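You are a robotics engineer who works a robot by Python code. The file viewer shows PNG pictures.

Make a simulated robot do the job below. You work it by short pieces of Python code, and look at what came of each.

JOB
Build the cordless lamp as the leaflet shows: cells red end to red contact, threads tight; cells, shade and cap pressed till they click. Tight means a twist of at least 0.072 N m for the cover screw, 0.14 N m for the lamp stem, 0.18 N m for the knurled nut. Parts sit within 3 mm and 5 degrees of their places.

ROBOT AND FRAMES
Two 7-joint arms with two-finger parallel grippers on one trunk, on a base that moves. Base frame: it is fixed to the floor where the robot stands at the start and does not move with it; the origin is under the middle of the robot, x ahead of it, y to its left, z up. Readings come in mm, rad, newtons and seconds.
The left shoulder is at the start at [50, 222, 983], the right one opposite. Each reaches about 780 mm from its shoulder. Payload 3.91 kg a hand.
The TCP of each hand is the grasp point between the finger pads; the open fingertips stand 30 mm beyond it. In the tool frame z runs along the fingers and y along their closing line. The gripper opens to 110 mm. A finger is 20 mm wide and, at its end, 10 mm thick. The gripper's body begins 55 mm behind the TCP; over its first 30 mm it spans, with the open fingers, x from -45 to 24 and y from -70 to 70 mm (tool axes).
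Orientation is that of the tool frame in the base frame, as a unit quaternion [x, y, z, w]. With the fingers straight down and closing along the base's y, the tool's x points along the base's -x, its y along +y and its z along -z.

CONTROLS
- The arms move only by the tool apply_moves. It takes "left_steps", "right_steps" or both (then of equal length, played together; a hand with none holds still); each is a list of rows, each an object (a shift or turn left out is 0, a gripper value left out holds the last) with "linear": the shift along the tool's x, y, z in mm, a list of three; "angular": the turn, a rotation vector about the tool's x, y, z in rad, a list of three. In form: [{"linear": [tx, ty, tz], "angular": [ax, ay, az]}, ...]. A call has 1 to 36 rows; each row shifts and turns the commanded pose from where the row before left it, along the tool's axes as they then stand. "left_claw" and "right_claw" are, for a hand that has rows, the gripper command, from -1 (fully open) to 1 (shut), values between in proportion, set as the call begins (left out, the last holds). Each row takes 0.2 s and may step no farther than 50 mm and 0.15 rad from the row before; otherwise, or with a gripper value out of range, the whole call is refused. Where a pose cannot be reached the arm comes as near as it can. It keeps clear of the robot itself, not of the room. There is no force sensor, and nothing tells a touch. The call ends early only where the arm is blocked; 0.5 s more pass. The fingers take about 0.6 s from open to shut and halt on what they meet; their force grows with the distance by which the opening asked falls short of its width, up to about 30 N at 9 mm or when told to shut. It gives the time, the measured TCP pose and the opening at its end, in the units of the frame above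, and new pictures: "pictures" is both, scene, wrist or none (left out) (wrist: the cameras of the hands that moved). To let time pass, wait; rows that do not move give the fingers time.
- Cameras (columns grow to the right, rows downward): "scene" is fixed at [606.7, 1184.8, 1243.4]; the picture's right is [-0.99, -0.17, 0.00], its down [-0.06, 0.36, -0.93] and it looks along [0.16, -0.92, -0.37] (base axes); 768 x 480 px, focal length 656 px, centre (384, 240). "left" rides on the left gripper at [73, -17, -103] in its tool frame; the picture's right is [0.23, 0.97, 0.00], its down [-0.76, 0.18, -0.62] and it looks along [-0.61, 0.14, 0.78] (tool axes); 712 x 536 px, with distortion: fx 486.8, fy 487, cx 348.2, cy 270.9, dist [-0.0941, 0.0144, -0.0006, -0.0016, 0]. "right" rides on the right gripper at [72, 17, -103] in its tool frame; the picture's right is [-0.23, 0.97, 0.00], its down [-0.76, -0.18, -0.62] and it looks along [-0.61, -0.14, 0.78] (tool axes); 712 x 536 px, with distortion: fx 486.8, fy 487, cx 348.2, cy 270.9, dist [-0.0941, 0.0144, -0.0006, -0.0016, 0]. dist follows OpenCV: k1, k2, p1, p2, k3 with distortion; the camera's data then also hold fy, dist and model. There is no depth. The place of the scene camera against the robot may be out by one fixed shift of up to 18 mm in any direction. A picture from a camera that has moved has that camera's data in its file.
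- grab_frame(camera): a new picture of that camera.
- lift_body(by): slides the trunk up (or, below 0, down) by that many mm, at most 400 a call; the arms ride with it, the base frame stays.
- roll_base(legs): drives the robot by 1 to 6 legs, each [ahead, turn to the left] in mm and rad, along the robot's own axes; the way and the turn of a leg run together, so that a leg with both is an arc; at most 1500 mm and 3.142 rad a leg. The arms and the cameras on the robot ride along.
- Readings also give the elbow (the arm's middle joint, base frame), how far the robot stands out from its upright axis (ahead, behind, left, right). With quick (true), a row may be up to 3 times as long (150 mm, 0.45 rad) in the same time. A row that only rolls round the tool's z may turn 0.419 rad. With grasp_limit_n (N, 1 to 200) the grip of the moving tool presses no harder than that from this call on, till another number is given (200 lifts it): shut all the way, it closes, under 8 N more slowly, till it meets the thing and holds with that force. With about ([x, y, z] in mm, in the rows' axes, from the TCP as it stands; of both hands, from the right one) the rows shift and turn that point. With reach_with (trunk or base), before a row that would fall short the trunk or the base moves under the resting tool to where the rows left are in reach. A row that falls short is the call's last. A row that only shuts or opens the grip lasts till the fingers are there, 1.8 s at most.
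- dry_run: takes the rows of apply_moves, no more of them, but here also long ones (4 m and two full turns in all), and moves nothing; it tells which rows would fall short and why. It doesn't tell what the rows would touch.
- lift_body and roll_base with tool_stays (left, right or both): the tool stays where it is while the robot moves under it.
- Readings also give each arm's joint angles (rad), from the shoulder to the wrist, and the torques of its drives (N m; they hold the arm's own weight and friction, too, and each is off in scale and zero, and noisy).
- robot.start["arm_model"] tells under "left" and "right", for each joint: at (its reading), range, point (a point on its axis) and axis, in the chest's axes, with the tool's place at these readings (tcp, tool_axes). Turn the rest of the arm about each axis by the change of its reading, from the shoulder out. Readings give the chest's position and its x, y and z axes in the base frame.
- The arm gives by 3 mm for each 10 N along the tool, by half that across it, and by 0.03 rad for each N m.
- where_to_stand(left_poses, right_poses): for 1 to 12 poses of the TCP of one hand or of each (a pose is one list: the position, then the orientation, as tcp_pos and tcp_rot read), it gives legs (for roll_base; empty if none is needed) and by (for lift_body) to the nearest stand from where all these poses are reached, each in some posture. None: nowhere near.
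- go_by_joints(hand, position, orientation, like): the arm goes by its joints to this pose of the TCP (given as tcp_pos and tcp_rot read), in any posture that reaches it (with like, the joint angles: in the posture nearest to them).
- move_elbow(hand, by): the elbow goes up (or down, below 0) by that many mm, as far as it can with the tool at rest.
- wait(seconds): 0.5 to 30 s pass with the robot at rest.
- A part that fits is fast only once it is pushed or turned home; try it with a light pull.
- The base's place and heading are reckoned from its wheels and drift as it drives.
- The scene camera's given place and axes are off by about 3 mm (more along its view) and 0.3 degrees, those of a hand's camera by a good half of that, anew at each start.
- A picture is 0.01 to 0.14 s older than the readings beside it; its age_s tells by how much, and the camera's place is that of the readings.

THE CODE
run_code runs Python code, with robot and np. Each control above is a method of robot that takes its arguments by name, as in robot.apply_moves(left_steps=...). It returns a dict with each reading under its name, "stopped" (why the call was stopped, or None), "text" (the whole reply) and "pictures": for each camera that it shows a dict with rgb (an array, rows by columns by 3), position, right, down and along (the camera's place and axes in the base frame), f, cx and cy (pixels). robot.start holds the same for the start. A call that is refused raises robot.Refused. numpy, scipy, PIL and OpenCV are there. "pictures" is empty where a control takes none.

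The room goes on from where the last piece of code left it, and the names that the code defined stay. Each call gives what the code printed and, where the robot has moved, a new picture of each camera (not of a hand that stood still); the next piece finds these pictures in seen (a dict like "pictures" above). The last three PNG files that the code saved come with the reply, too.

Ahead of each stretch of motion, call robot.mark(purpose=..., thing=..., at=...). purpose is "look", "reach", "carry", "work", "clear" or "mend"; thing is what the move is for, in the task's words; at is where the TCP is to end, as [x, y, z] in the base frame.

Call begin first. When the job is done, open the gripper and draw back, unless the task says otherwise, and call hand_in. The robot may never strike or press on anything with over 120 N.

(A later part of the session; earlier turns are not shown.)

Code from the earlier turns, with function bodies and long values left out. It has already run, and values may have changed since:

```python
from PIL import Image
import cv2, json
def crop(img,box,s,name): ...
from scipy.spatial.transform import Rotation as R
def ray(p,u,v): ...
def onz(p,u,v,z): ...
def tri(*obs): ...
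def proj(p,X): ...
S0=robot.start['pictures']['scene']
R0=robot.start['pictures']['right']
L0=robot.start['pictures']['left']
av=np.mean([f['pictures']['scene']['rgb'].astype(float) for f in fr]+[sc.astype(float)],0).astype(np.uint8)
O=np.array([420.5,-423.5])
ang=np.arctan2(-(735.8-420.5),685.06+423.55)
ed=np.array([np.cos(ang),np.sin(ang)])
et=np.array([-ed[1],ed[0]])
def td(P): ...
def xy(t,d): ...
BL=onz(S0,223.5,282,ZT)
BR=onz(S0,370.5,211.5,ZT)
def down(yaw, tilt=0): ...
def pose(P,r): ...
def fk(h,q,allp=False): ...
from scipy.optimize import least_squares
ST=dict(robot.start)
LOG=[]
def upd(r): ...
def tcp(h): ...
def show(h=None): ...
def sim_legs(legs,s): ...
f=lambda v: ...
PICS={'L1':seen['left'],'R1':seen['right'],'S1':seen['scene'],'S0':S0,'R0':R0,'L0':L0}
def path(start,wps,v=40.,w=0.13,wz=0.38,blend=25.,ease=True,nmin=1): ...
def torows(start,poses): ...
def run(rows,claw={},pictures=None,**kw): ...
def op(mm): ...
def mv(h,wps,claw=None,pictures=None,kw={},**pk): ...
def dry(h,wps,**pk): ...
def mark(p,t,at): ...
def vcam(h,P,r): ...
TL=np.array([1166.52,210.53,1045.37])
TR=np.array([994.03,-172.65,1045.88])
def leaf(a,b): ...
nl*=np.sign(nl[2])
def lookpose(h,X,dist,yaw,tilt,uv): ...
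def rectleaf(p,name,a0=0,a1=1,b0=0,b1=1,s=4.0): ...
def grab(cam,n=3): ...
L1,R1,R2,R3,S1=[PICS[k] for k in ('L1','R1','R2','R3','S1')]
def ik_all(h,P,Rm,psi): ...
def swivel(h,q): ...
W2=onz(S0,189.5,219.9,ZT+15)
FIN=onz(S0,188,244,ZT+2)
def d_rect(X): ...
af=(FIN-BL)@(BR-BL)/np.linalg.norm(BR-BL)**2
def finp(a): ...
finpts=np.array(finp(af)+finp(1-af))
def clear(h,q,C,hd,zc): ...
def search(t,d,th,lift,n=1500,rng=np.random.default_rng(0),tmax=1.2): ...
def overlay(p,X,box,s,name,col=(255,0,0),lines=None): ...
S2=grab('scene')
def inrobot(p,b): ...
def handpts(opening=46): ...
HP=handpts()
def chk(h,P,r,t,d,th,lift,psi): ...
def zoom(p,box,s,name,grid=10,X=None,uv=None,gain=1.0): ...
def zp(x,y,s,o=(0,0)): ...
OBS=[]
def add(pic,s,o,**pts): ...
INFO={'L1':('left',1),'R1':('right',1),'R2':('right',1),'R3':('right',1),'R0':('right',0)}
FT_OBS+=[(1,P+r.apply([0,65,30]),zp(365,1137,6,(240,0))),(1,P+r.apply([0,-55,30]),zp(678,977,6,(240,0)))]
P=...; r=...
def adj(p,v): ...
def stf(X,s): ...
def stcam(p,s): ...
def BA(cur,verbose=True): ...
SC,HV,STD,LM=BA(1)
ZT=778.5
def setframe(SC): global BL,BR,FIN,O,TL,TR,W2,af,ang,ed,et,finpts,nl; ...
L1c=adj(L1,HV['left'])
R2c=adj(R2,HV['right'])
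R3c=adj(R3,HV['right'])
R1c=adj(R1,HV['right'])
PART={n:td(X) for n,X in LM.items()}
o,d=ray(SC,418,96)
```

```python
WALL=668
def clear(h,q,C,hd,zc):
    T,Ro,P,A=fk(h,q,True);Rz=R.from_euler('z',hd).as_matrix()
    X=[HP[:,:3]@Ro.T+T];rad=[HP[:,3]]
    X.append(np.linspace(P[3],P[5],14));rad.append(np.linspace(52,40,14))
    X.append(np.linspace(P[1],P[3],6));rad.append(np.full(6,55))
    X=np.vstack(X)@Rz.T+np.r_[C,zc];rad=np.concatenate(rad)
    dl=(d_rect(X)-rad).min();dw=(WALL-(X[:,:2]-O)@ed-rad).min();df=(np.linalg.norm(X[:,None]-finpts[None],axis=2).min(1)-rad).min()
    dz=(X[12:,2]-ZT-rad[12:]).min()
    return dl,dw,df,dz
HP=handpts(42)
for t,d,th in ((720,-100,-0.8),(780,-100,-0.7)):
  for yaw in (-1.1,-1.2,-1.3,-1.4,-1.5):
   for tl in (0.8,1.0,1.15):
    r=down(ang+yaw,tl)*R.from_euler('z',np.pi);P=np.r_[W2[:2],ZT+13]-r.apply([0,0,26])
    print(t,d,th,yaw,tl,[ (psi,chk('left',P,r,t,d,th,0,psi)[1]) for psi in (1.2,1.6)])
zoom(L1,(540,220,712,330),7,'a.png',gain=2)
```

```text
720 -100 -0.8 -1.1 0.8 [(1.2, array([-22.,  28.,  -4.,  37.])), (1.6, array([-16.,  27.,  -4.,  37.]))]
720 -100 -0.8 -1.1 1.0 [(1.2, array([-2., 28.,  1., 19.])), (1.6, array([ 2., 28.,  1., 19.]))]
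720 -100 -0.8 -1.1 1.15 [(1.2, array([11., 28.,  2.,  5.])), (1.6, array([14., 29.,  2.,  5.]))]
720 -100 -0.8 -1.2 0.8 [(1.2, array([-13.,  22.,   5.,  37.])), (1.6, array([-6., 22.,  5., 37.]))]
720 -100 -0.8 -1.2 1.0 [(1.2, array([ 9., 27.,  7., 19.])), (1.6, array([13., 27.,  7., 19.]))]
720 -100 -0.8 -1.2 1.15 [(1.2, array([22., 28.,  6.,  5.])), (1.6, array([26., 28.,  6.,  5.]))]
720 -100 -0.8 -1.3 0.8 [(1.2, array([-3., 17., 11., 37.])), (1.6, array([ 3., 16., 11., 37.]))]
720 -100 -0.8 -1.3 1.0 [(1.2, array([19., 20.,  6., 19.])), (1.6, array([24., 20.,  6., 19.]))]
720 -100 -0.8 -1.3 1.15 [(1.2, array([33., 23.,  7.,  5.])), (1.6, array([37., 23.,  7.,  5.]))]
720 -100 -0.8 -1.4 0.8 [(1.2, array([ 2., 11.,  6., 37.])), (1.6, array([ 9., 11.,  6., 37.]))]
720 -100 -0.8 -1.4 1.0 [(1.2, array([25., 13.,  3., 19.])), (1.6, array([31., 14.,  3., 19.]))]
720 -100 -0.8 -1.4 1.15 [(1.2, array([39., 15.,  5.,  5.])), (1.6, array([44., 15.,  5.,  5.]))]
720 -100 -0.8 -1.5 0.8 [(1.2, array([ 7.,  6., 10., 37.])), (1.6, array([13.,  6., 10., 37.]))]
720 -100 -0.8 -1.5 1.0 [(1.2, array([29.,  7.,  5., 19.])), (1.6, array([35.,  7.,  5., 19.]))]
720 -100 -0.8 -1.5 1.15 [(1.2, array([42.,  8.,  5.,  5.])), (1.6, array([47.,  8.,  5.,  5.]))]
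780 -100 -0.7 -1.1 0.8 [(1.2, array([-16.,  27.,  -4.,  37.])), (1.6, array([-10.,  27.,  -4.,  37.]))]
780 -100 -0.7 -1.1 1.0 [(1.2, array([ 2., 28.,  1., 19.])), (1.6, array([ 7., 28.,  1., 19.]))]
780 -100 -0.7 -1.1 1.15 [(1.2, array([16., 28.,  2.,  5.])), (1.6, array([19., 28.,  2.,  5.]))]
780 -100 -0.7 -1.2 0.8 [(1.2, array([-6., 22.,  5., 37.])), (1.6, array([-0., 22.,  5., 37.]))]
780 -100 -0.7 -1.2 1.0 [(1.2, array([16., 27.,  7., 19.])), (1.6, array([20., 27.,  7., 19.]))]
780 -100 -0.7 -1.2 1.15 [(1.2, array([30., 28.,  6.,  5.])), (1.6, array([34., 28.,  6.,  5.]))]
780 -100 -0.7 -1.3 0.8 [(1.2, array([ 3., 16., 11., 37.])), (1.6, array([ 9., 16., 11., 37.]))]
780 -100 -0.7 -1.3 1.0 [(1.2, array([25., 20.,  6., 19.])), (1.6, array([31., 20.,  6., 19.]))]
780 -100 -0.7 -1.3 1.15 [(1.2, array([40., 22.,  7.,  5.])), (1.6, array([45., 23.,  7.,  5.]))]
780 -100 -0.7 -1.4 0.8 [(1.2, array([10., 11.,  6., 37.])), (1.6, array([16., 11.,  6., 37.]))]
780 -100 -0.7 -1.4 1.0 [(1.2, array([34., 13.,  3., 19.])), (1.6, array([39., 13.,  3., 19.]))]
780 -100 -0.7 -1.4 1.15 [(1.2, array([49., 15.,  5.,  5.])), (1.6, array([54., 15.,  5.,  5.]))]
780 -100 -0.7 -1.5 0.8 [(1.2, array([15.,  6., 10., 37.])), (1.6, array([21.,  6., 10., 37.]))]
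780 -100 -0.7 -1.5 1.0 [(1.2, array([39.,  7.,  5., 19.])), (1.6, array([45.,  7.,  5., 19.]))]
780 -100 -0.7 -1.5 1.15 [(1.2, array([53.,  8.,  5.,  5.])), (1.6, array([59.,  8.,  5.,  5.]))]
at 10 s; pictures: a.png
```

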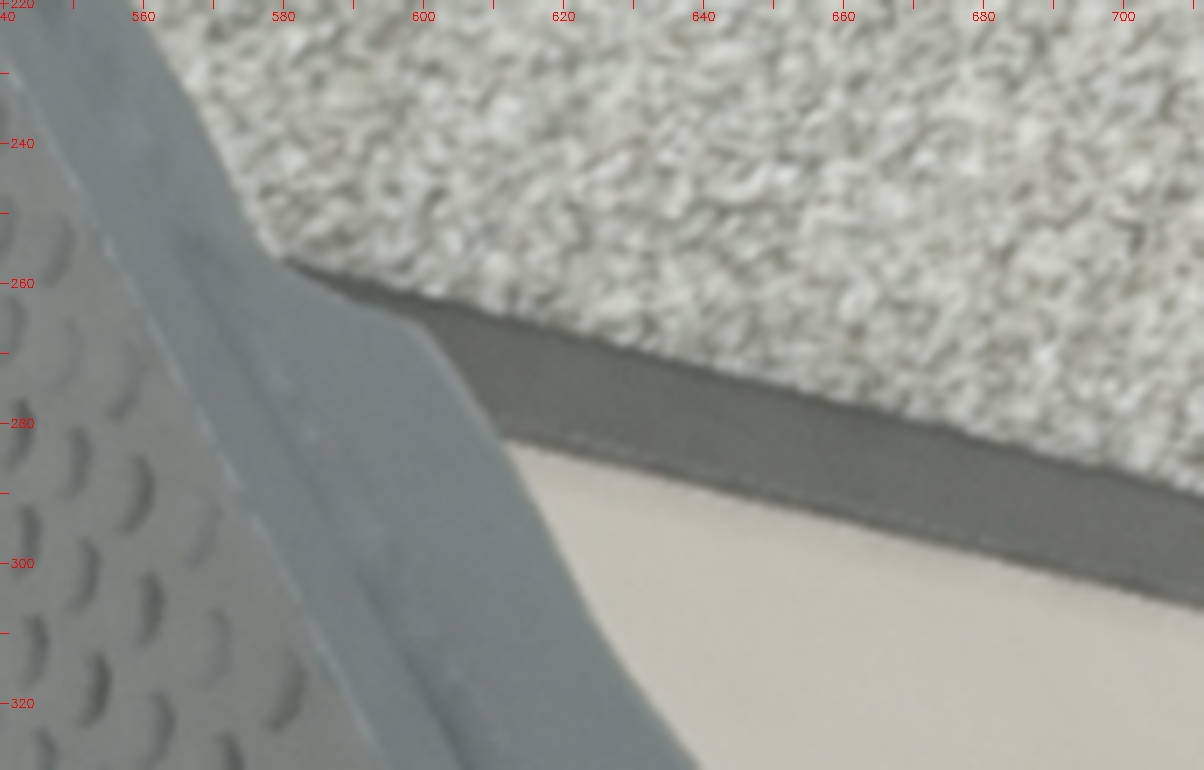

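```python
def robf(x,y,z):
    c=ST['chest position'];h=head();return np.array([c[0]+x*np.cos(h)-y*np.sin(h),c[1]+x*np.sin(h)+y*np.cos(h),z])
def head(): a=ST['chest axes'][0];return np.arctan2(a[1],a[0])
def mv2(wl,wr,cl=None,cr=None,pictures=None,kw={},**pk):
    sl,sr=tcp('left'),tcp('right');n=max(len(path(sl,wl,**pk)),len(path(sr,wr,**pk)))
    return run({'left':torows(sl,path(sl,wl,nmin=n,**pk)),'right':torows(sr,path(sr,wr,nmin=n,**pk))},{'left':cl,'right':cr},pictures,**kw)
hd=head()
goal=np.r_[xy(715,-105),ang-0.8];s0=np.r_[ST['chest position'][:2],hd]
Rg=R.from_euler('z',goal[2]);pb=Rg.inv().apply(np.r_[xy(*PART['base'])-goal[:2],0]);print('base in the robot frame there',pb)
wl=[(robf(pb[0]-45,pb[1]-15,975),down(hd))];wr=[(robf(320,-130,1070),down(hd))]
dry('left',wl);dry('right',wr)
mark('reach','lamp base',np.r_[xy(*PART['base']),975])
mv2(wl,wr,cl=op(44),cr=op(44));show()
f=lambda v:[[35,v[0]],[v[1],0],[25,goal[2]-s0[2]-v[0]]]
sol=least_squares(lambda v:(sim_legs(f(v),s0)-goal)[:2],[0.6,150]);legs=[[float(a),float(b)] for a,b in f(sol.x)];print(legs,goal)
```

```text
base in the robot frame there [181.26 599.02   0.  ]
every row is in reach
every row is in reach
left [625.9 768.8 976.7] td [1193.59 -162.64] z-axis [0.004, -0.001, -1.0] open 44.7 q [0.969, 2.363, -0.867, 1.709, 2.026, -1.744, -0.463] elbow [351.6, 694.8, 1111.1]
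right [ 622.    28.5 1073.2] td [485.77  54.28] z-axis [-0.004, 0.001, -1.0] open 43.8 q [2.368, 0.635, -1.571, 1.768, -0.82, 1.881, -1.883] elbow [465.1, -189.9, 1161.5]
base [346.3, 239.8, -0.263] chest [344.6, 238.8, 982.5] t 12.9
[[35.0, 0.6740254953763805], [151.00442250346367, 0.0], [25.0, -1.5174801562172715]] [538.28 294.79  -1.1 ]
at 13 s; pictures: scene, right, left
```

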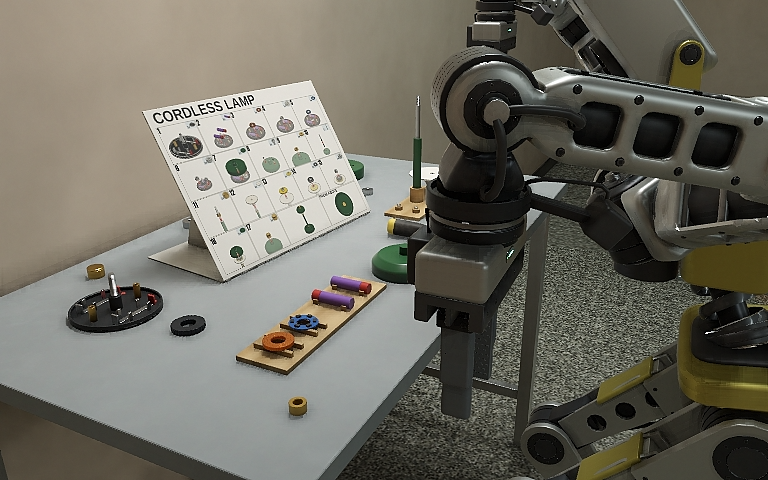

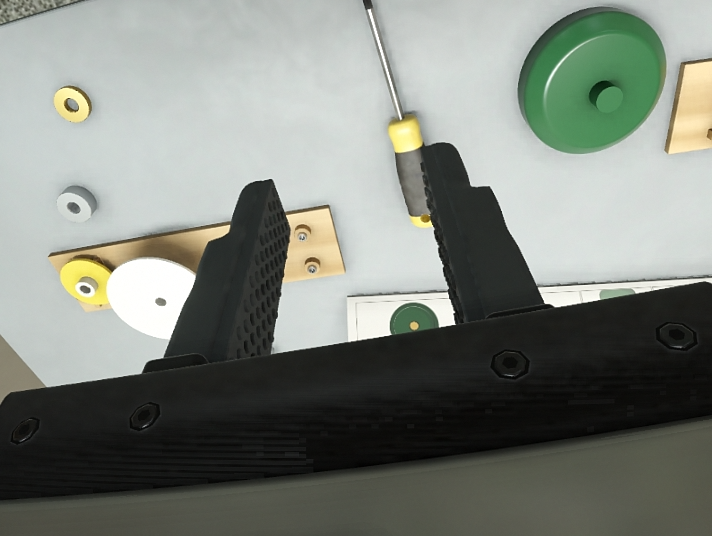

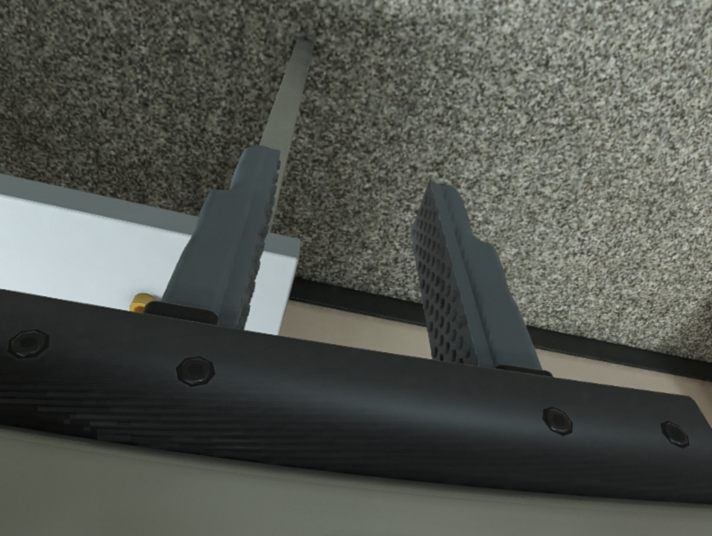

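```python
PICS['R4']=grab('right');PICS['L2']=grab('left');PICS['S3']=grab('scene');ST3=dict(ST)
L2c=adj(PICS['L2'],HV['left']);print('corner',td(onz(L2c,298,258,ZT)),td(onz(L2c,0,194,ZT)))
mark('reach','lamp base',np.r_[xy(*PART['base']),975])
r=upd(robot.roll_base(legs=legs));show();print(td(ST['chest position']),head()-ang)
```

```text
corner [1196.96   -5.03] [972.44  -3.45]
STOPPED: stopped in leg 2: the robot was blocked (the scanner: something stands in the base's way); the commanded pose is now the measured one
left [336.7 862.9 976.8] td [1197.21 -466.74] z-axis [0.002, 0.0, -1.0] open 44.7 q [0.969, 2.363, -0.867, 1.709, 2.025, -1.742, -0.461] elbow [171.8, 634.6, 1108.6]
right [ 800.3  287.4 1073.2] td [786.04 147.32] z-axis [-0.002, -0.002, -1.0] open 43.8 q [2.367, 0.635, -1.571, 1.768, -0.82, 1.881, -1.883] elbow [816.4, 18.7, 1163.0]
base [450.6, 275.8, 0.421] chest [451.7, 273.7, 983.5] t 19.1
[ 669.07 -181.36] 0.7254501209468853
at 19 s; pictures: scene, right, left
```

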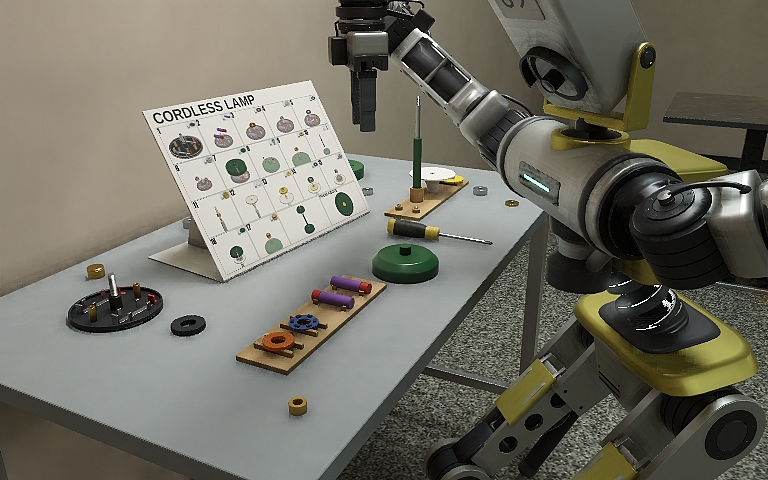

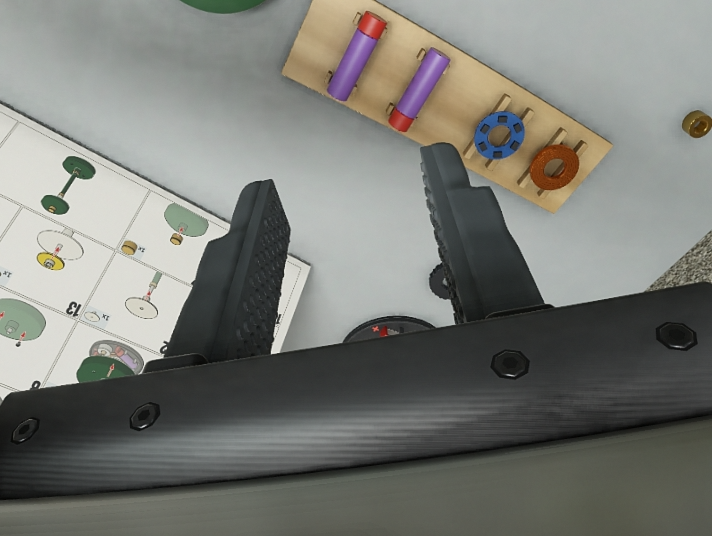

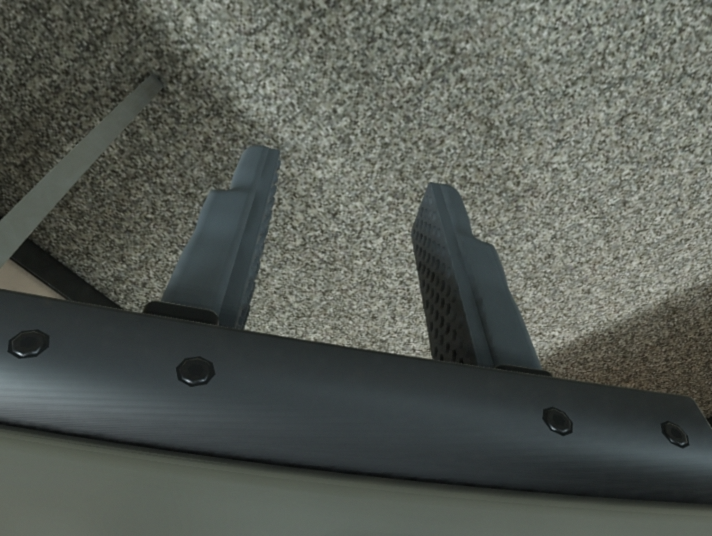

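```python
print(r['text'])
PICS['R5']=grab('right');PICS['L3']=grab('left');PICS['S4']=grab('scene');ST4=dict(ST)
bx=np.array(ST['robot x, y, heading'])
rr=down(ang-1.5,0.9)*R.from_euler('z',np.pi);Pw=np.r_[W2[:2],ZT+13]-rr.apply([0,0,26])
for name,lp,rp in (('w2',[pose(Pw,rr)],None),('w2+base',[pose(Pw,rr),pose(np.r_[xy(*PART['base']),850],down(ang-0.8))],None),('cover',None,[pose(np.r_[xy(*PART['cover']),850],down(ang))]),('cap',[pose(np.r_[xy(*PART['cap']),810],down(ang))],None),('vert w2',[pose(np.r_[W2[:2],810],down(ang))],None),('both',[pose(np.r_[xy(*PART['base']),850],down(ang))],[pose(np.r_[xy(*PART['spacer']),810],down(ang))]),('both2',[pose(np.r_[xy(*PART['base']),850],down(ang))],[pose(np.r_[xy(*PART['cover']),850],down(ang))])):
    kw={}
    if lp:kw['left_poses']=lp
    if rp:kw['right_poses']=rp
    q=robot.where_to_stand(**kw)
    if q.get('legs') is None: print(name,q['text']);continue
    s=sim_legs(q['legs'],bx);print(name,td(s),np.degrees(s[2]-ang).round(),q['by'])
L3c=adj(PICS['L3'],HV['left']);print('leg foot',td(onz(L3c,154,82,0)))
zoom(PICS['S4'],(380,240,768,480),4,'a.png',gain=1.6)
```

```text
clock: 19.1
left_tcp_pos: [336.7, 862.9, 976.8]
left_tcp_rot: [-0.211, 0.978, 0.0, 0.001]
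left_opening: 44.7
left_joint angles: [0.969, 2.363, -0.867, 1.709, 2.025, -1.742, -0.461]
left_joint torques: [-0.89, 4.53, 4.24, -3.17, -0.16, -0.01, 0.15]
left_elbow: [171.8, 634.6, 1108.6]
right_tcp_pos: [800.3, 287.4, 1073.2]
right_tcp_rot: [-0.208, 0.978, -0.001, -0.001]
right_opening: 43.8
right_joint angles: [2.367, 0.635, -1.571, 1.768, -0.82, 1.881, -1.883]
right_joint torques: [8.37, -1.24, 3.4, -3.96, 0.12, 0.04, -0.03]
right_elbow: [816.4, 18.7, 1163.0]
trunk travel left (down, up): [-225.0, 257.0]
robot x, y, heading: [450.6, 275.8, 0.421]
stands out: [369.0, 293.0, 641.0, 441.0]
chest position: [451.7, 273.7, 983.5]
chest axes: [[0.9119, 0.4103, 0.0], [-0.4103, 0.9119, 0.0], [0.0, 0.0, 1.0]]
stopped in leg 2: the robot was blocked (the scanner: something stands in the base's way); the commanded pose is now the measured one
w2 [ 720.4  -126.83] -49.0 -100.0
w2+base [ 720.4  -126.83] -49.0 -100.0
cover [346.6  -96.86] 41.0 -100.0
cap [ 826.28 -120.34] -49.0 -100.0
vert w2 [ 614.53 -133.38] -49.0 -100.0
both legs: None
by: None
both2 legs: None
by: None
leg foot [1153.12   29.53]
at 19 s; pictures: scene, a.png
```

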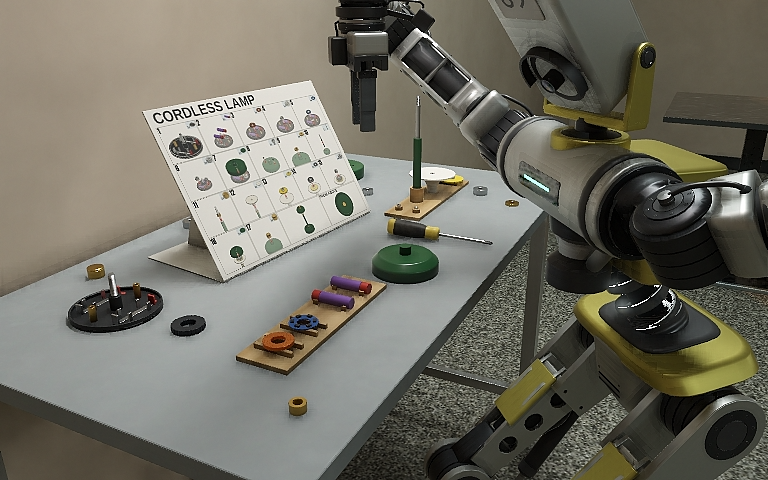

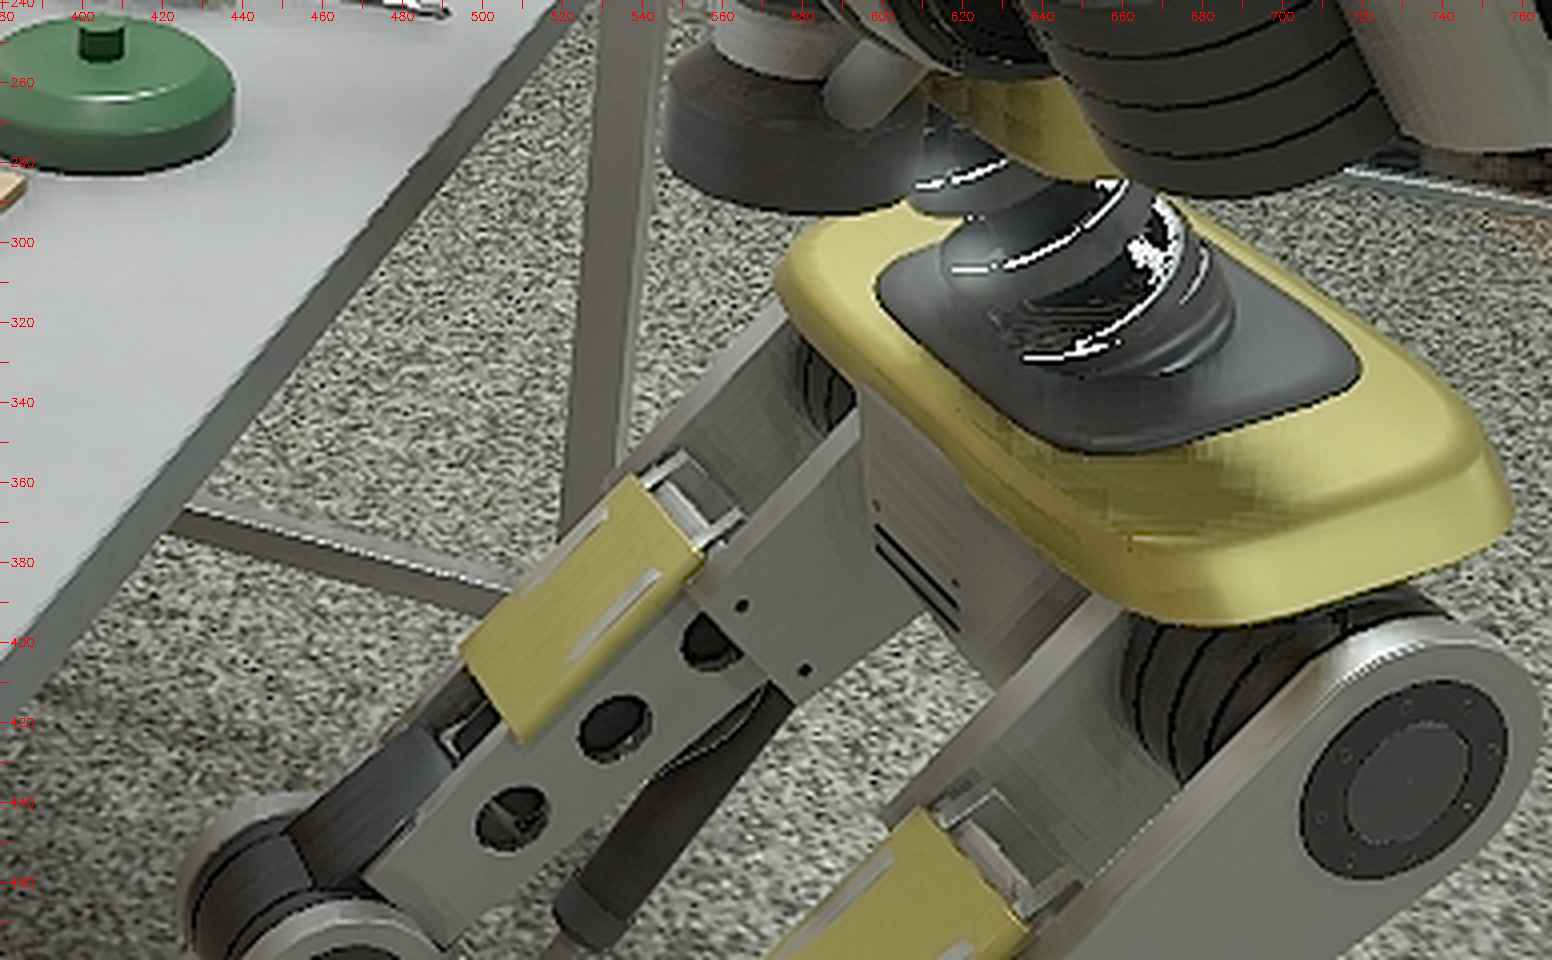

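```python
zoom(PICS['R5'],(0,0,712,360),2.2,'a.png');zoom(PICS['R4'],(0,0,712,360),2.2,'b.png')
```

```text
at 19 s; pictures: a.png, b.png
```

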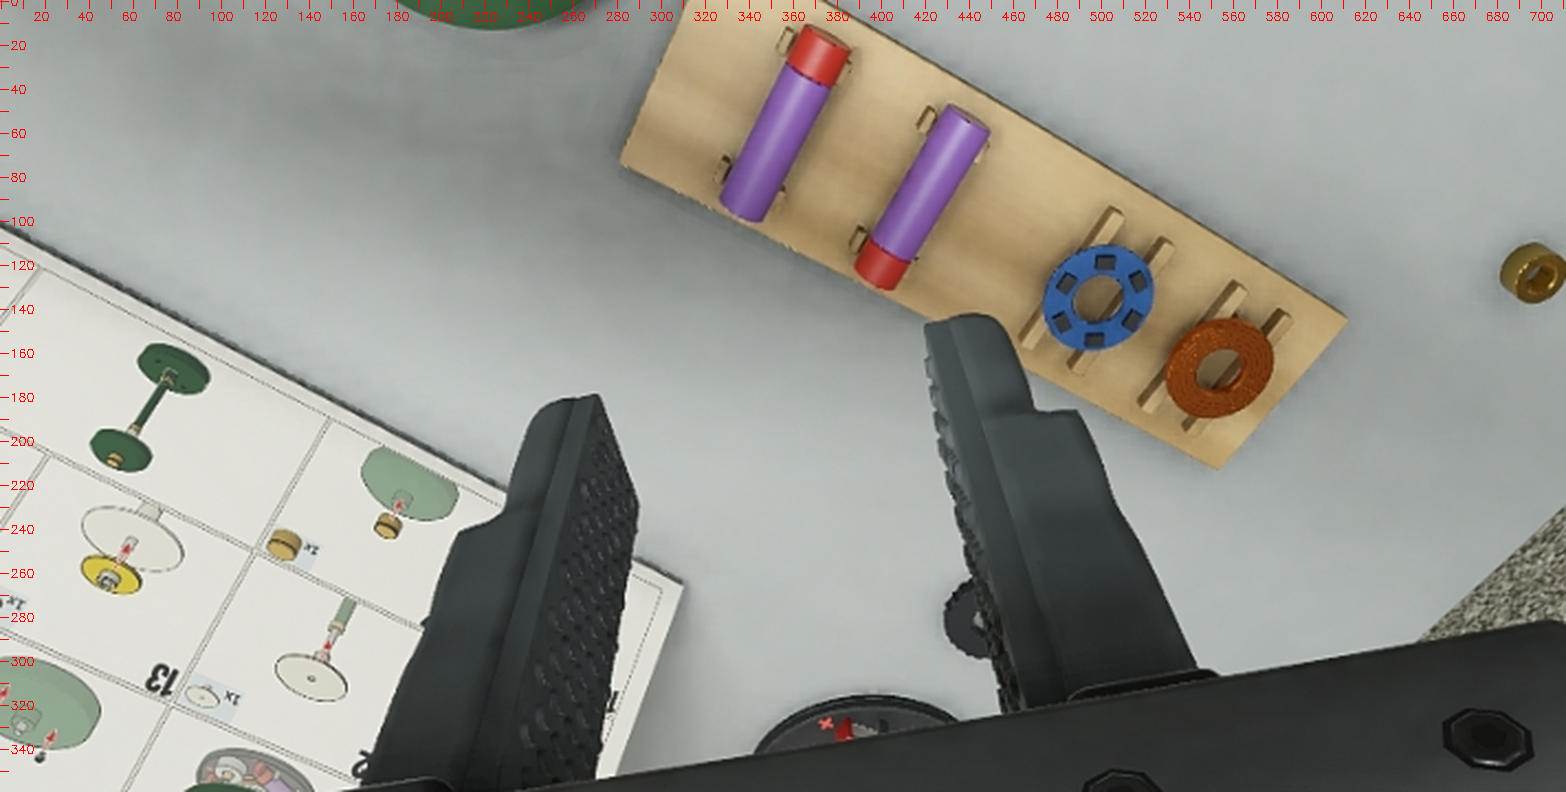

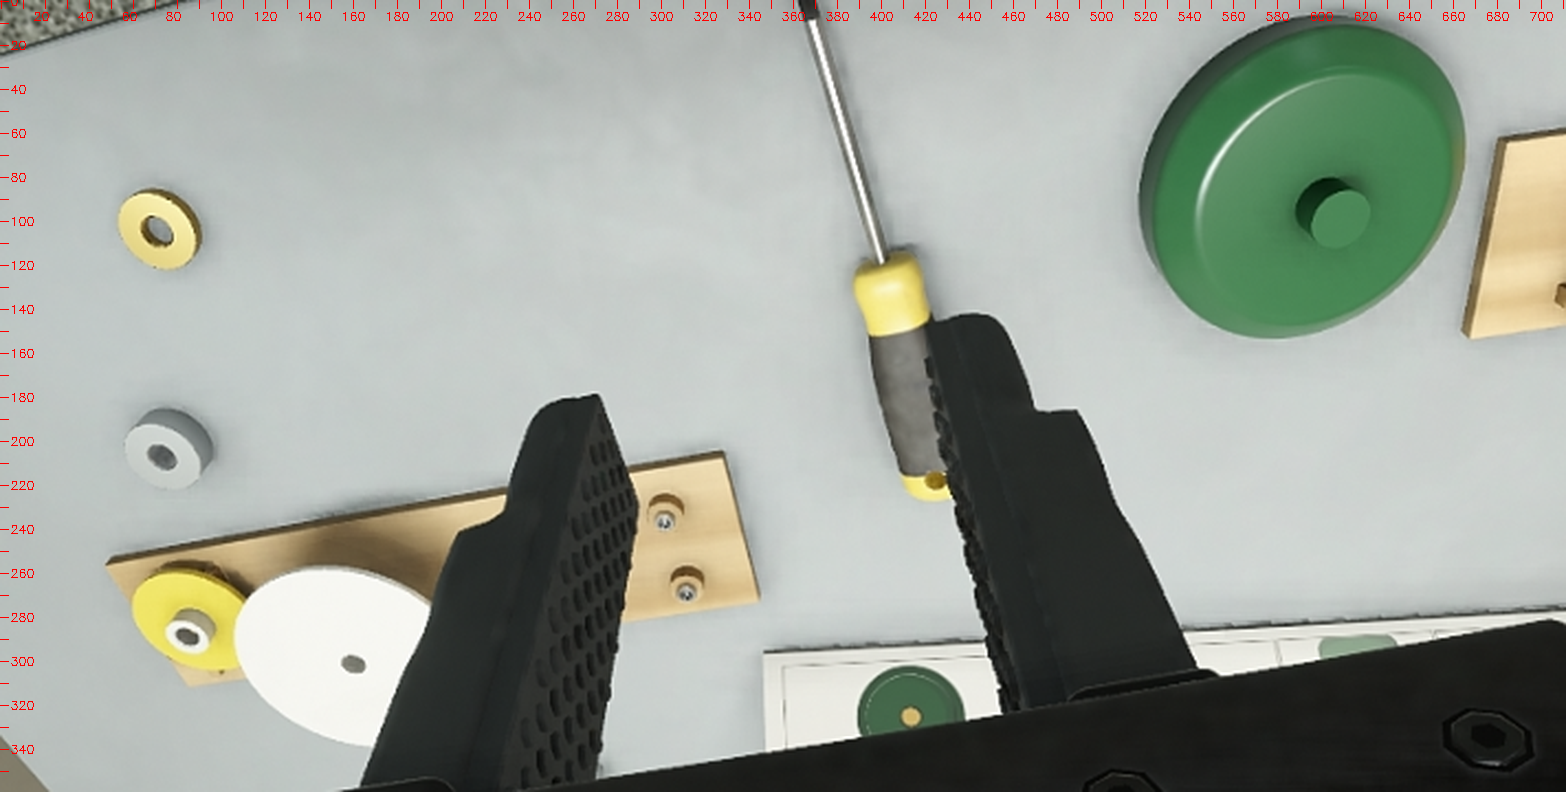

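```python
add('R5',2.2,(0,0),b1fr=(621,163),b1nl=(1347,321),b1fl=(1219,470),blue=(1097,298),orange=(1220,370),sleeve=(1541,277),lfBL=(661,589),p13=(110,577))
add('R4',2.2,(0,0),washer=(158,231),w1=(162,458),b2n=(723,456),b2f=(758,601),scr1=(665,522),scr2=(686,592),fa=(911,716),b1nr=(1506,140),b1fr=(1471,338),shadetop=(1341,219),white=(353,664),b2nr=(107,564))
add('S',5,(330,80),w1=(751,541),shadetop=(376,829),white=(511,467),b2nr=(693,508))
INFO.update(R4=('right',1),R5=('right',2))
SC,HV,STD,LM=BA(2)
print({n:X[2].round(1) for n,X in LM.items()})
setframe(SC);print(O,np.degrees(ang),td(ST['chest position']),np.degrees(head()-ang))
bA=np.r_[stf(np.r_[ST3['chest position'][:2],0],STD[1])[:2],-0.259+STD[1][2]/1000];bB=np.r_[ST['chest position'][:2],head()]
print('hip axle',tri((inrobot(SC,bA),749,461),(inrobot(SC,bB),732,434.5)))
for n,uv in (('hip right front',(573,308)),('hip left front low',(680,396)),('hip left rear low',(757,371)),('lidar bottom',(580,293))):
    for z in (720,740,760,800):print(n,z,onz(inrobot(SC,bB),*uv,z)[:2],end=' ')
    print()
```

```text
scene [-1.48 13.22 -5.15  5.2  -9.78 -2.44] hands {'left': array([ 0.05, -0.08, -0.74, -0.28, -0.68,  2.15]), 'right': array([-0.3 ,  0.73, -1.28,  0.37, -3.02, -0.29])} stands {0: array([ 6.48,  9.62, 14.29]), 1: array([ 3.27,  3.71, 14.46]), 2: array([0., 0., 0.])} rms 0.5075305714125917
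[] [ 0.27  0.02  0.4  -0.31  0.27  0.63  0.23 -0.2  -1.26  0.77]
{'b1fl': np.float64(785.7), 'b1fr': np.float64(786.9), 'b1nl': np.float64(785.4), 'b1nr': np.float64(786.0), 'b2f': np.float64(785.6), 'b2n': np.float64(789.0), 'b2nr': np.float64(786.0), 'blue': np.float64(796.4), 'cap': np.float64(795.0), 'fa': np.float64(815.5), 'lfBL': np.float64(788.7), 'nut': np.float64(790.7), 'orange': np.float64(799.3), 'p13': np.float64(874.4), 'p14': np.float64(875.2), 'p15': np.float64(873.6), 'ring': np.float64(786.8), 'scr1': np.float64(800.0), 'scr2': np.float64(797.1), 'shadetop': np.float64(824.3), 'sleeve': np.float64(791.2), 'tip': np.float64(785.8), 'w1': np.float64(793.8), 'washer': np.float64(786.4), 'white': np.float64(831.8)}
[ 436.84 -423.56] -16.500733601347502 [ 672.77 -183.79] 40.725605077727465
hip axle (array([-127.74,  168.44,  652.03]), [1.38, 1.38])
hip right front 720 [ -30.49 -107.99] hip right front 740 [ -9.07 -73.51] hip right front 760 [ 12.36 -39.04] hip right front 800 [55.2 29.9] 
hip left front low 720 [-41.19 156.42] hip left front low 740 [-19.35 180.59] hip left front low 760 [  2.49 204.75] hip left front low 800 [ 46.17 253.08] 
hip left rear low 720 [-186.12  130.61] hip left rear low 740 [-158.63  155.78] hip left rear low 760 [-131.14  180.95] hip left rear low 800 [-76.16 231.29] 
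lidar bottom 720 [ -71.45 -157.08] lidar bottom 740 [ -48.43 -120.7 ] lidar bottom 760 [-25.41 -84.31] lidar bottom 800 [ 20.63 -11.54]
at 19 s; pictures: none, as the robot has not moved
```

```python
ZT=780.3;setframe(SC);print([ (td(x).round(),x[2].round()) for x in (BL,BR,TL,TR,W2,FIN)],td(ST['chest position']))
print('back edge',[td(onz(SC,*uv,ZT)) for uv in ((0,297),(60,271),(170,222.5))])
rr=down(ang-1.52,0.95)*R.from_euler('z',np.pi);Pw=np.r_[W2[:2],ZT+13]-rr.apply([0,0,26])
for t,d,th in ((695,-125,-0.8),(700,-120,-0.7),(700,-115,-0.6),(720,-125,-0.8)):
    out=[]
    for psi in (1.0,1.3,1.6):
        qs,c=chk('left',Pw,rr,t,d,th,0,psi);out.append((psi,c[0] if qs else None,qs[0][3].round(2) if qs else None))
    print(t,d,th,out)
```

```text
[(array([848., 373.]), np.float64(782.0)), (array([431., 323.]), np.float64(782.0)), (array([830., 522.]), np.float64(1042.0)), (array([413., 471.]), np.float64(1044.0)), (array([672., 601.]), np.float64(795.0)), (array([750., 536.]), np.float64(783.0))] [ 666.43 -182.61]
back edge [array([1045.22,  647.33]), array([935.92, 648.85]), array([670.59, 656.05])]
695 -125 -0.8 [(1.0, np.float64(7.0), np.float64(1.04)), (1.3, np.float64(13.0), np.float64(1.04)), (1.6, np.float64(17.0), np.float64(1.04))]
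700 -120 -0.7 [(1.0, np.float64(9.0), np.float64(0.99)), (1.3, np.float64(15.0), np.float64(0.99)), (1.6, np.float64(19.0), np.float64(0.99))]
700 -115 -0.6 [(1.0, np.float64(9.0), np.float64(0.91)), (1.3, np.float64(15.0), np.float64(0.91)), (1.6, np.float64(17.0), np.float64(0.91))]
720 -125 -0.8 [(1.0, np.float64(12.0), np.float64(1.05)), (1.3, np.float64(19.0), np.float64(1.05)), (1.6, np.float64(22.0), np.float64(1.05))]
at 19 s; pictures: none, as the robot has not moved
```

```python
s0=np.r_[ST['chest position'][:2],head()]
legs=[[30,-0.22],[48,-0.33],[0,float(ang-0.66-s0[2]+0.55)]]
s=sim_legs(legs,s0);print(td(s),s[2]-ang)
mark('reach','lamp base',np.r_[xy(*PART['base']),975])
r=upd(robot.roll_base(legs=legs));show();print(td(ST['chest position']),head()-ang)
```

```text
[ 698.65 -112.65] -0.66
STOPPED: stopped in leg 1: the robot was blocked (the scanner: something stands in the base's way); the commanded pose is now the measured one
left [421.3 879.  976. ] td [1238.17 -383.68] z-axis [0.002, 0.0, -1.0] open 44.7 q [0.969, 2.363, -0.867, 1.709, 2.025, -1.742, -0.461] elbow [230.9, 670.4, 1108.5]
right [ 813.3  253.4 1073.2] td [749.67 169.86] z-axis [-0.004, -0.003, -1.0] open 43.8 q [2.367, 0.635, -1.571, 1.768, -0.82, 1.881, -1.883] elbow [799.1, -18.6, 1163.1]
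base [469.2, 279.3, 0.302] chest [465.5, 280.5, 983.1] t 22.4
[ 676.87 -171.31] 0.5937405084790282
at 22 s; pictures: scene, right, left
```

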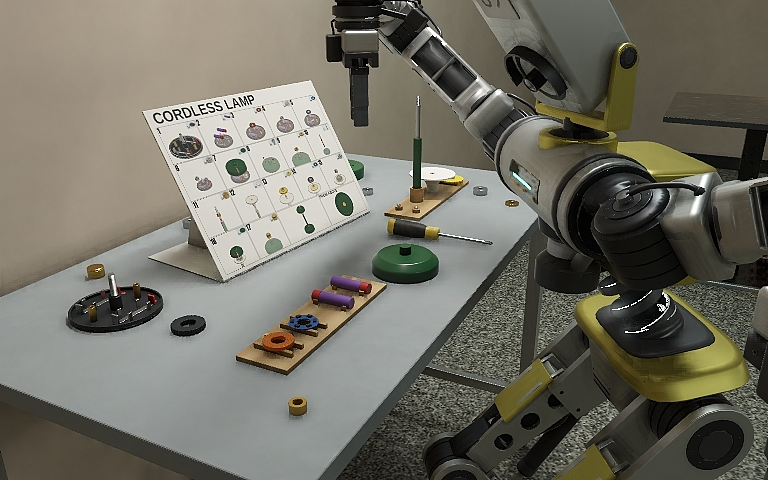

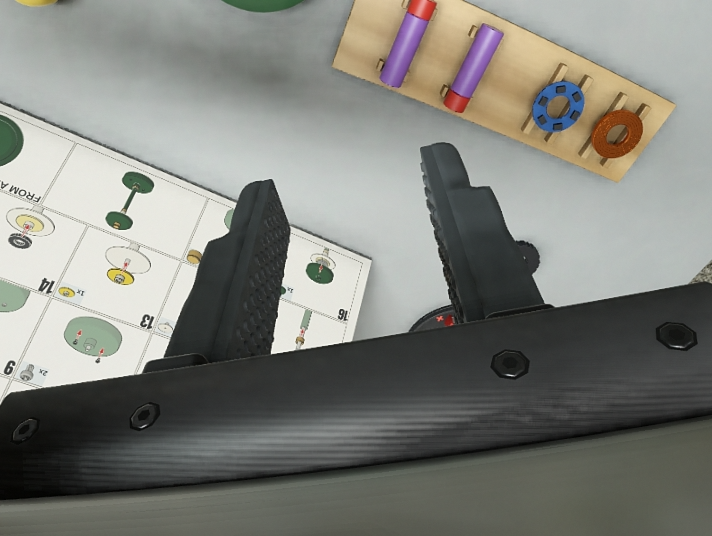

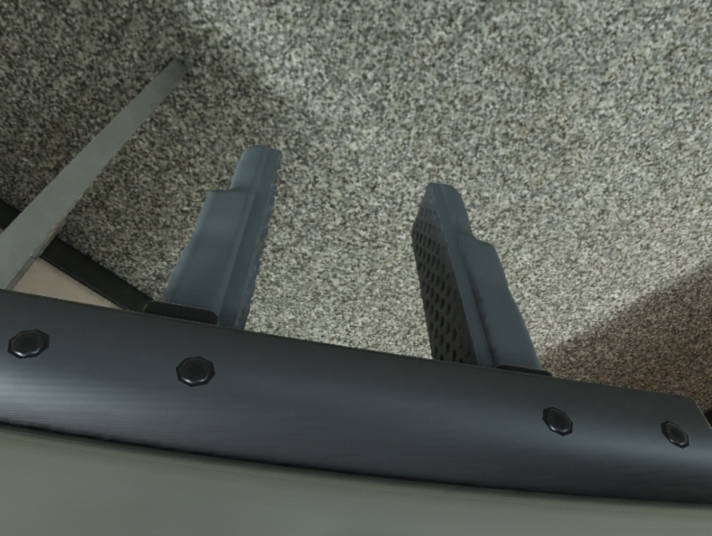

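```python
PICS['R6']=dict(seen['right'])
mark('reach','lamp base',np.r_[xy(*PART['base']),915])
r=upd(robot.lift_body(by=-65));show()
s0=np.r_[ST['chest position'][:2],head()]
legs=[[62,-0.45],[0,float(ang-0.66-s0[2]+0.45)]]
s=sim_legs(legs,s0);print(td(s),s[2]-ang)
r=upd(robot.roll_base(legs=legs));show();print(td(ST['chest position']),head()-ang)
```

```text
left [421.3 878.8 910.8] td [1237.98 -383.63] z-axis [0.002, 0.0, -1.0] open 44.7 q [0.97, 2.361, -0.869, 1.71, 2.023, -1.742, -0.461] elbow [230.4, 668.9, 1044.3]
right [ 812.4  253.7 1008.8] td [749.7  168.91] z-axis [-0.004, -0.003, -1.0] open 43.8 q [2.367, 0.635, -1.569, 1.77, -0.82, 1.88, -1.881] elbow [797.4, -16.1, 1100.7]
base [469.2, 279.3, 0.302] chest [466.7, 279.0, 919.6] t 23.8
[ 697.93 -112.39] -0.66
STOPPED: stopped in leg 1: the robot was blocked; the commanded pose is now the measured one
left [423.9 879.8 910.4] td [1239.67 -381.42] z-axis [0.006, 0.001, -1.0] open 44.7 q [0.993, 2.386, -0.894, 1.71, 2.019, -1.742, -0.471] elbow [234.0, 669.5, 1042.7]
right [ 814.8  253.5 1008.3] td [750.19 171.27] z-axis [0.001, -0.006, -1.0] open 43.8 q [2.358, 0.614, -1.566, 1.759, -0.827, 1.876, -1.894] elbow [795.8, -15.5, 1099.5]
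base [468.9, 280.3, 0.285] chest [469.2, 281.4, 918.7] t 26.6
[ 678.78 -168.02] 0.5704262675841931
at 27 s; pictures: scene, right, left
```

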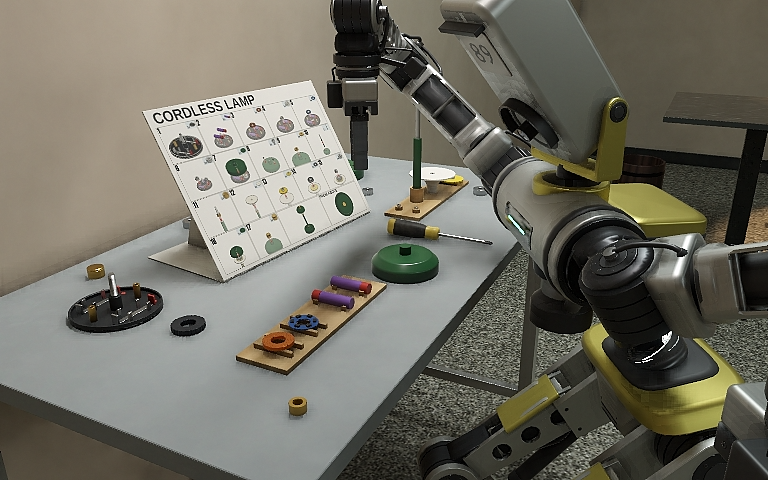

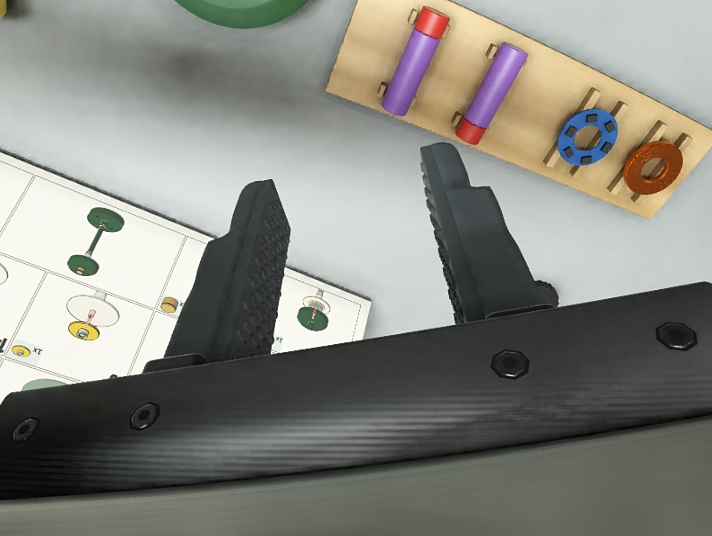

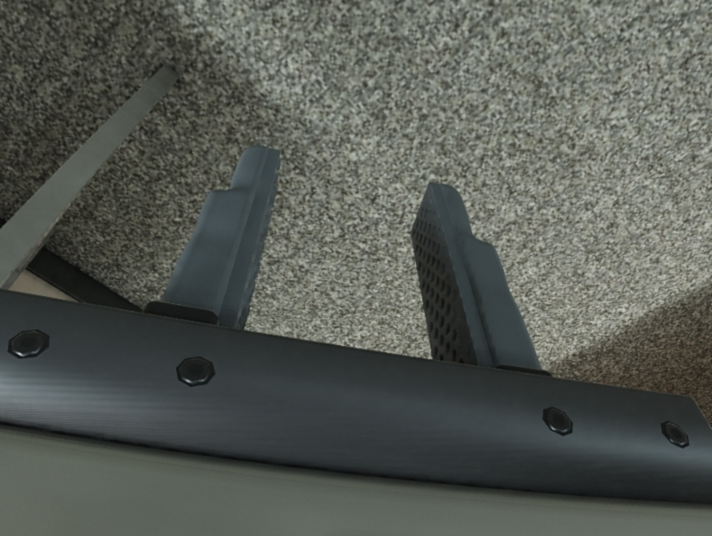

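```python
print(r['text'])
for l in LOG[-4:]:print(l['clock'],l['robot x, y, heading'],l['chest position'],l['chest axes'],l['left_joint torques'],l['right_joint torques'],l['stands out'])
PICS['S5']=grab('scene');PICS['R7']=grab('right');PICS['L4']=grab('left');ST5=dict(ST)
dif=np.abs(PICS['S5']['rgb'].astype(int)-av.astype(int)).sum(2)
Image.fromarray(np.clip(dif*3,0,255).astype(np.uint8)).resize((1536,960)).save('b.png')
zoom(PICS['S5'],(380,140,768,480),3.5,'a.png',gain=1.6)
im=np.vstack([zoom(R0,(0,0,712,200),2,None,gain=2),zoom(L0,(0,0,712,400),2,None,gain=1.3)]);Image.fromarray(im).save('c.png')
```

```text
clock: 26.6
left_tcp_pos: [423.9, 879.8, 910.4]
left_tcp_rot: [-0.152, 0.988, 0.0, 0.003]
left_opening: 44.7
left_joint angles: [0.993, 2.386, -0.894, 1.71, 2.019, -1.742, -0.471]
left_joint torques: [-2.44, 2.27, 4.44, -1.86, 0.06, 0.22, 0.12]
left_elbow: [234.0, 669.5, 1042.7]
right_tcp_pos: [814.8, 253.5, 1008.3]
right_tcp_rot: [-0.151, 0.989, -0.003, 0.0]
right_opening: 43.8
right_joint angles: [2.358, 0.614, -1.566, 1.759, -0.827, 1.876, -1.894]
right_joint torques: [9.51, 0.88, 3.7, -4.72, 0.03, 0.24, -0.06]
right_elbow: [795.8, -15.5, 1099.5]
trunk travel left (down, up): [-161.0, 322.0]
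robot x, y, heading: [468.9, 280.3, 0.285]
stands out: [369.0, 293.0, 645.0, 435.0]
chest position: [469.2, 281.4, 918.7]
chest axes: [[0.9604, 0.2787, 0.002], [-0.2787, 0.9604, -0.0014], [-0.0023, 0.0008, 1.0]]
stopped in leg 1: the robot was blocked; the commanded pose is now the measured one
19.1 [450.6, 275.8, 0.421] [451.7, 273.7, 983.5] [[0.9119, 0.4103, 0.0], [-0.4103, 0.9119, 0.0], [0.0, 0.0, 1.0]] [-0.89, 4.53, 4.24, -3.17, -0.16, -0.01, 0.15] [8.37, -1.24, 3.4, -3.96, 0.12, 0.04, -0.03] [369.0, 293.0, 641.0, 441.0]
22.4 [469.2, 279.3, 0.302] [465.5, 280.5, 983.1] [[0.9536, 0.301, 0.0], [-0.301, 0.9536, 0.0], [0.0, 0.0, 1.0]] [-1.12, 4.62, 4.16, -3.23, -0.13, -0.06, 0.14] [8.66, -1.06, 3.37, -3.94, 0.15, 0.06, 0.0] [369.0, 293.0, 641.0, 441.0]
23.8 [469.2, 279.3, 0.302] [466.7, 279.0, 919.6] [[0.9536, 0.301, 0.0], [-0.301, 0.9536, 0.0], [0.0, 0.0, 1.0]] [-0.85, 4.47, 4.0, -2.73, -0.18, 0.06, 0.2] [8.27, -0.62, 3.43, -3.72, -0.01, -0.02, 0.03] [368.0, 293.0, 641.0, 441.0]
26.6 [468.9, 280.3, 0.285] [469.2, 281.4, 918.7] [[0.9604, 0.2787, 0.002], [-0.2787, 0.9604, -0.0014], [-0.0023, 0.0008, 1.0]] [-2.44, 2.27, 4.44, -1.86, 0.06, 0.22, 0.12] [9.51, 0.88, 3.7, -4.72, 0.03, 0.24, -0.06] [369.0, 293.0, 645.0, 435.0]
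at 27 s; pictures: b.png, a.png, c.png
```

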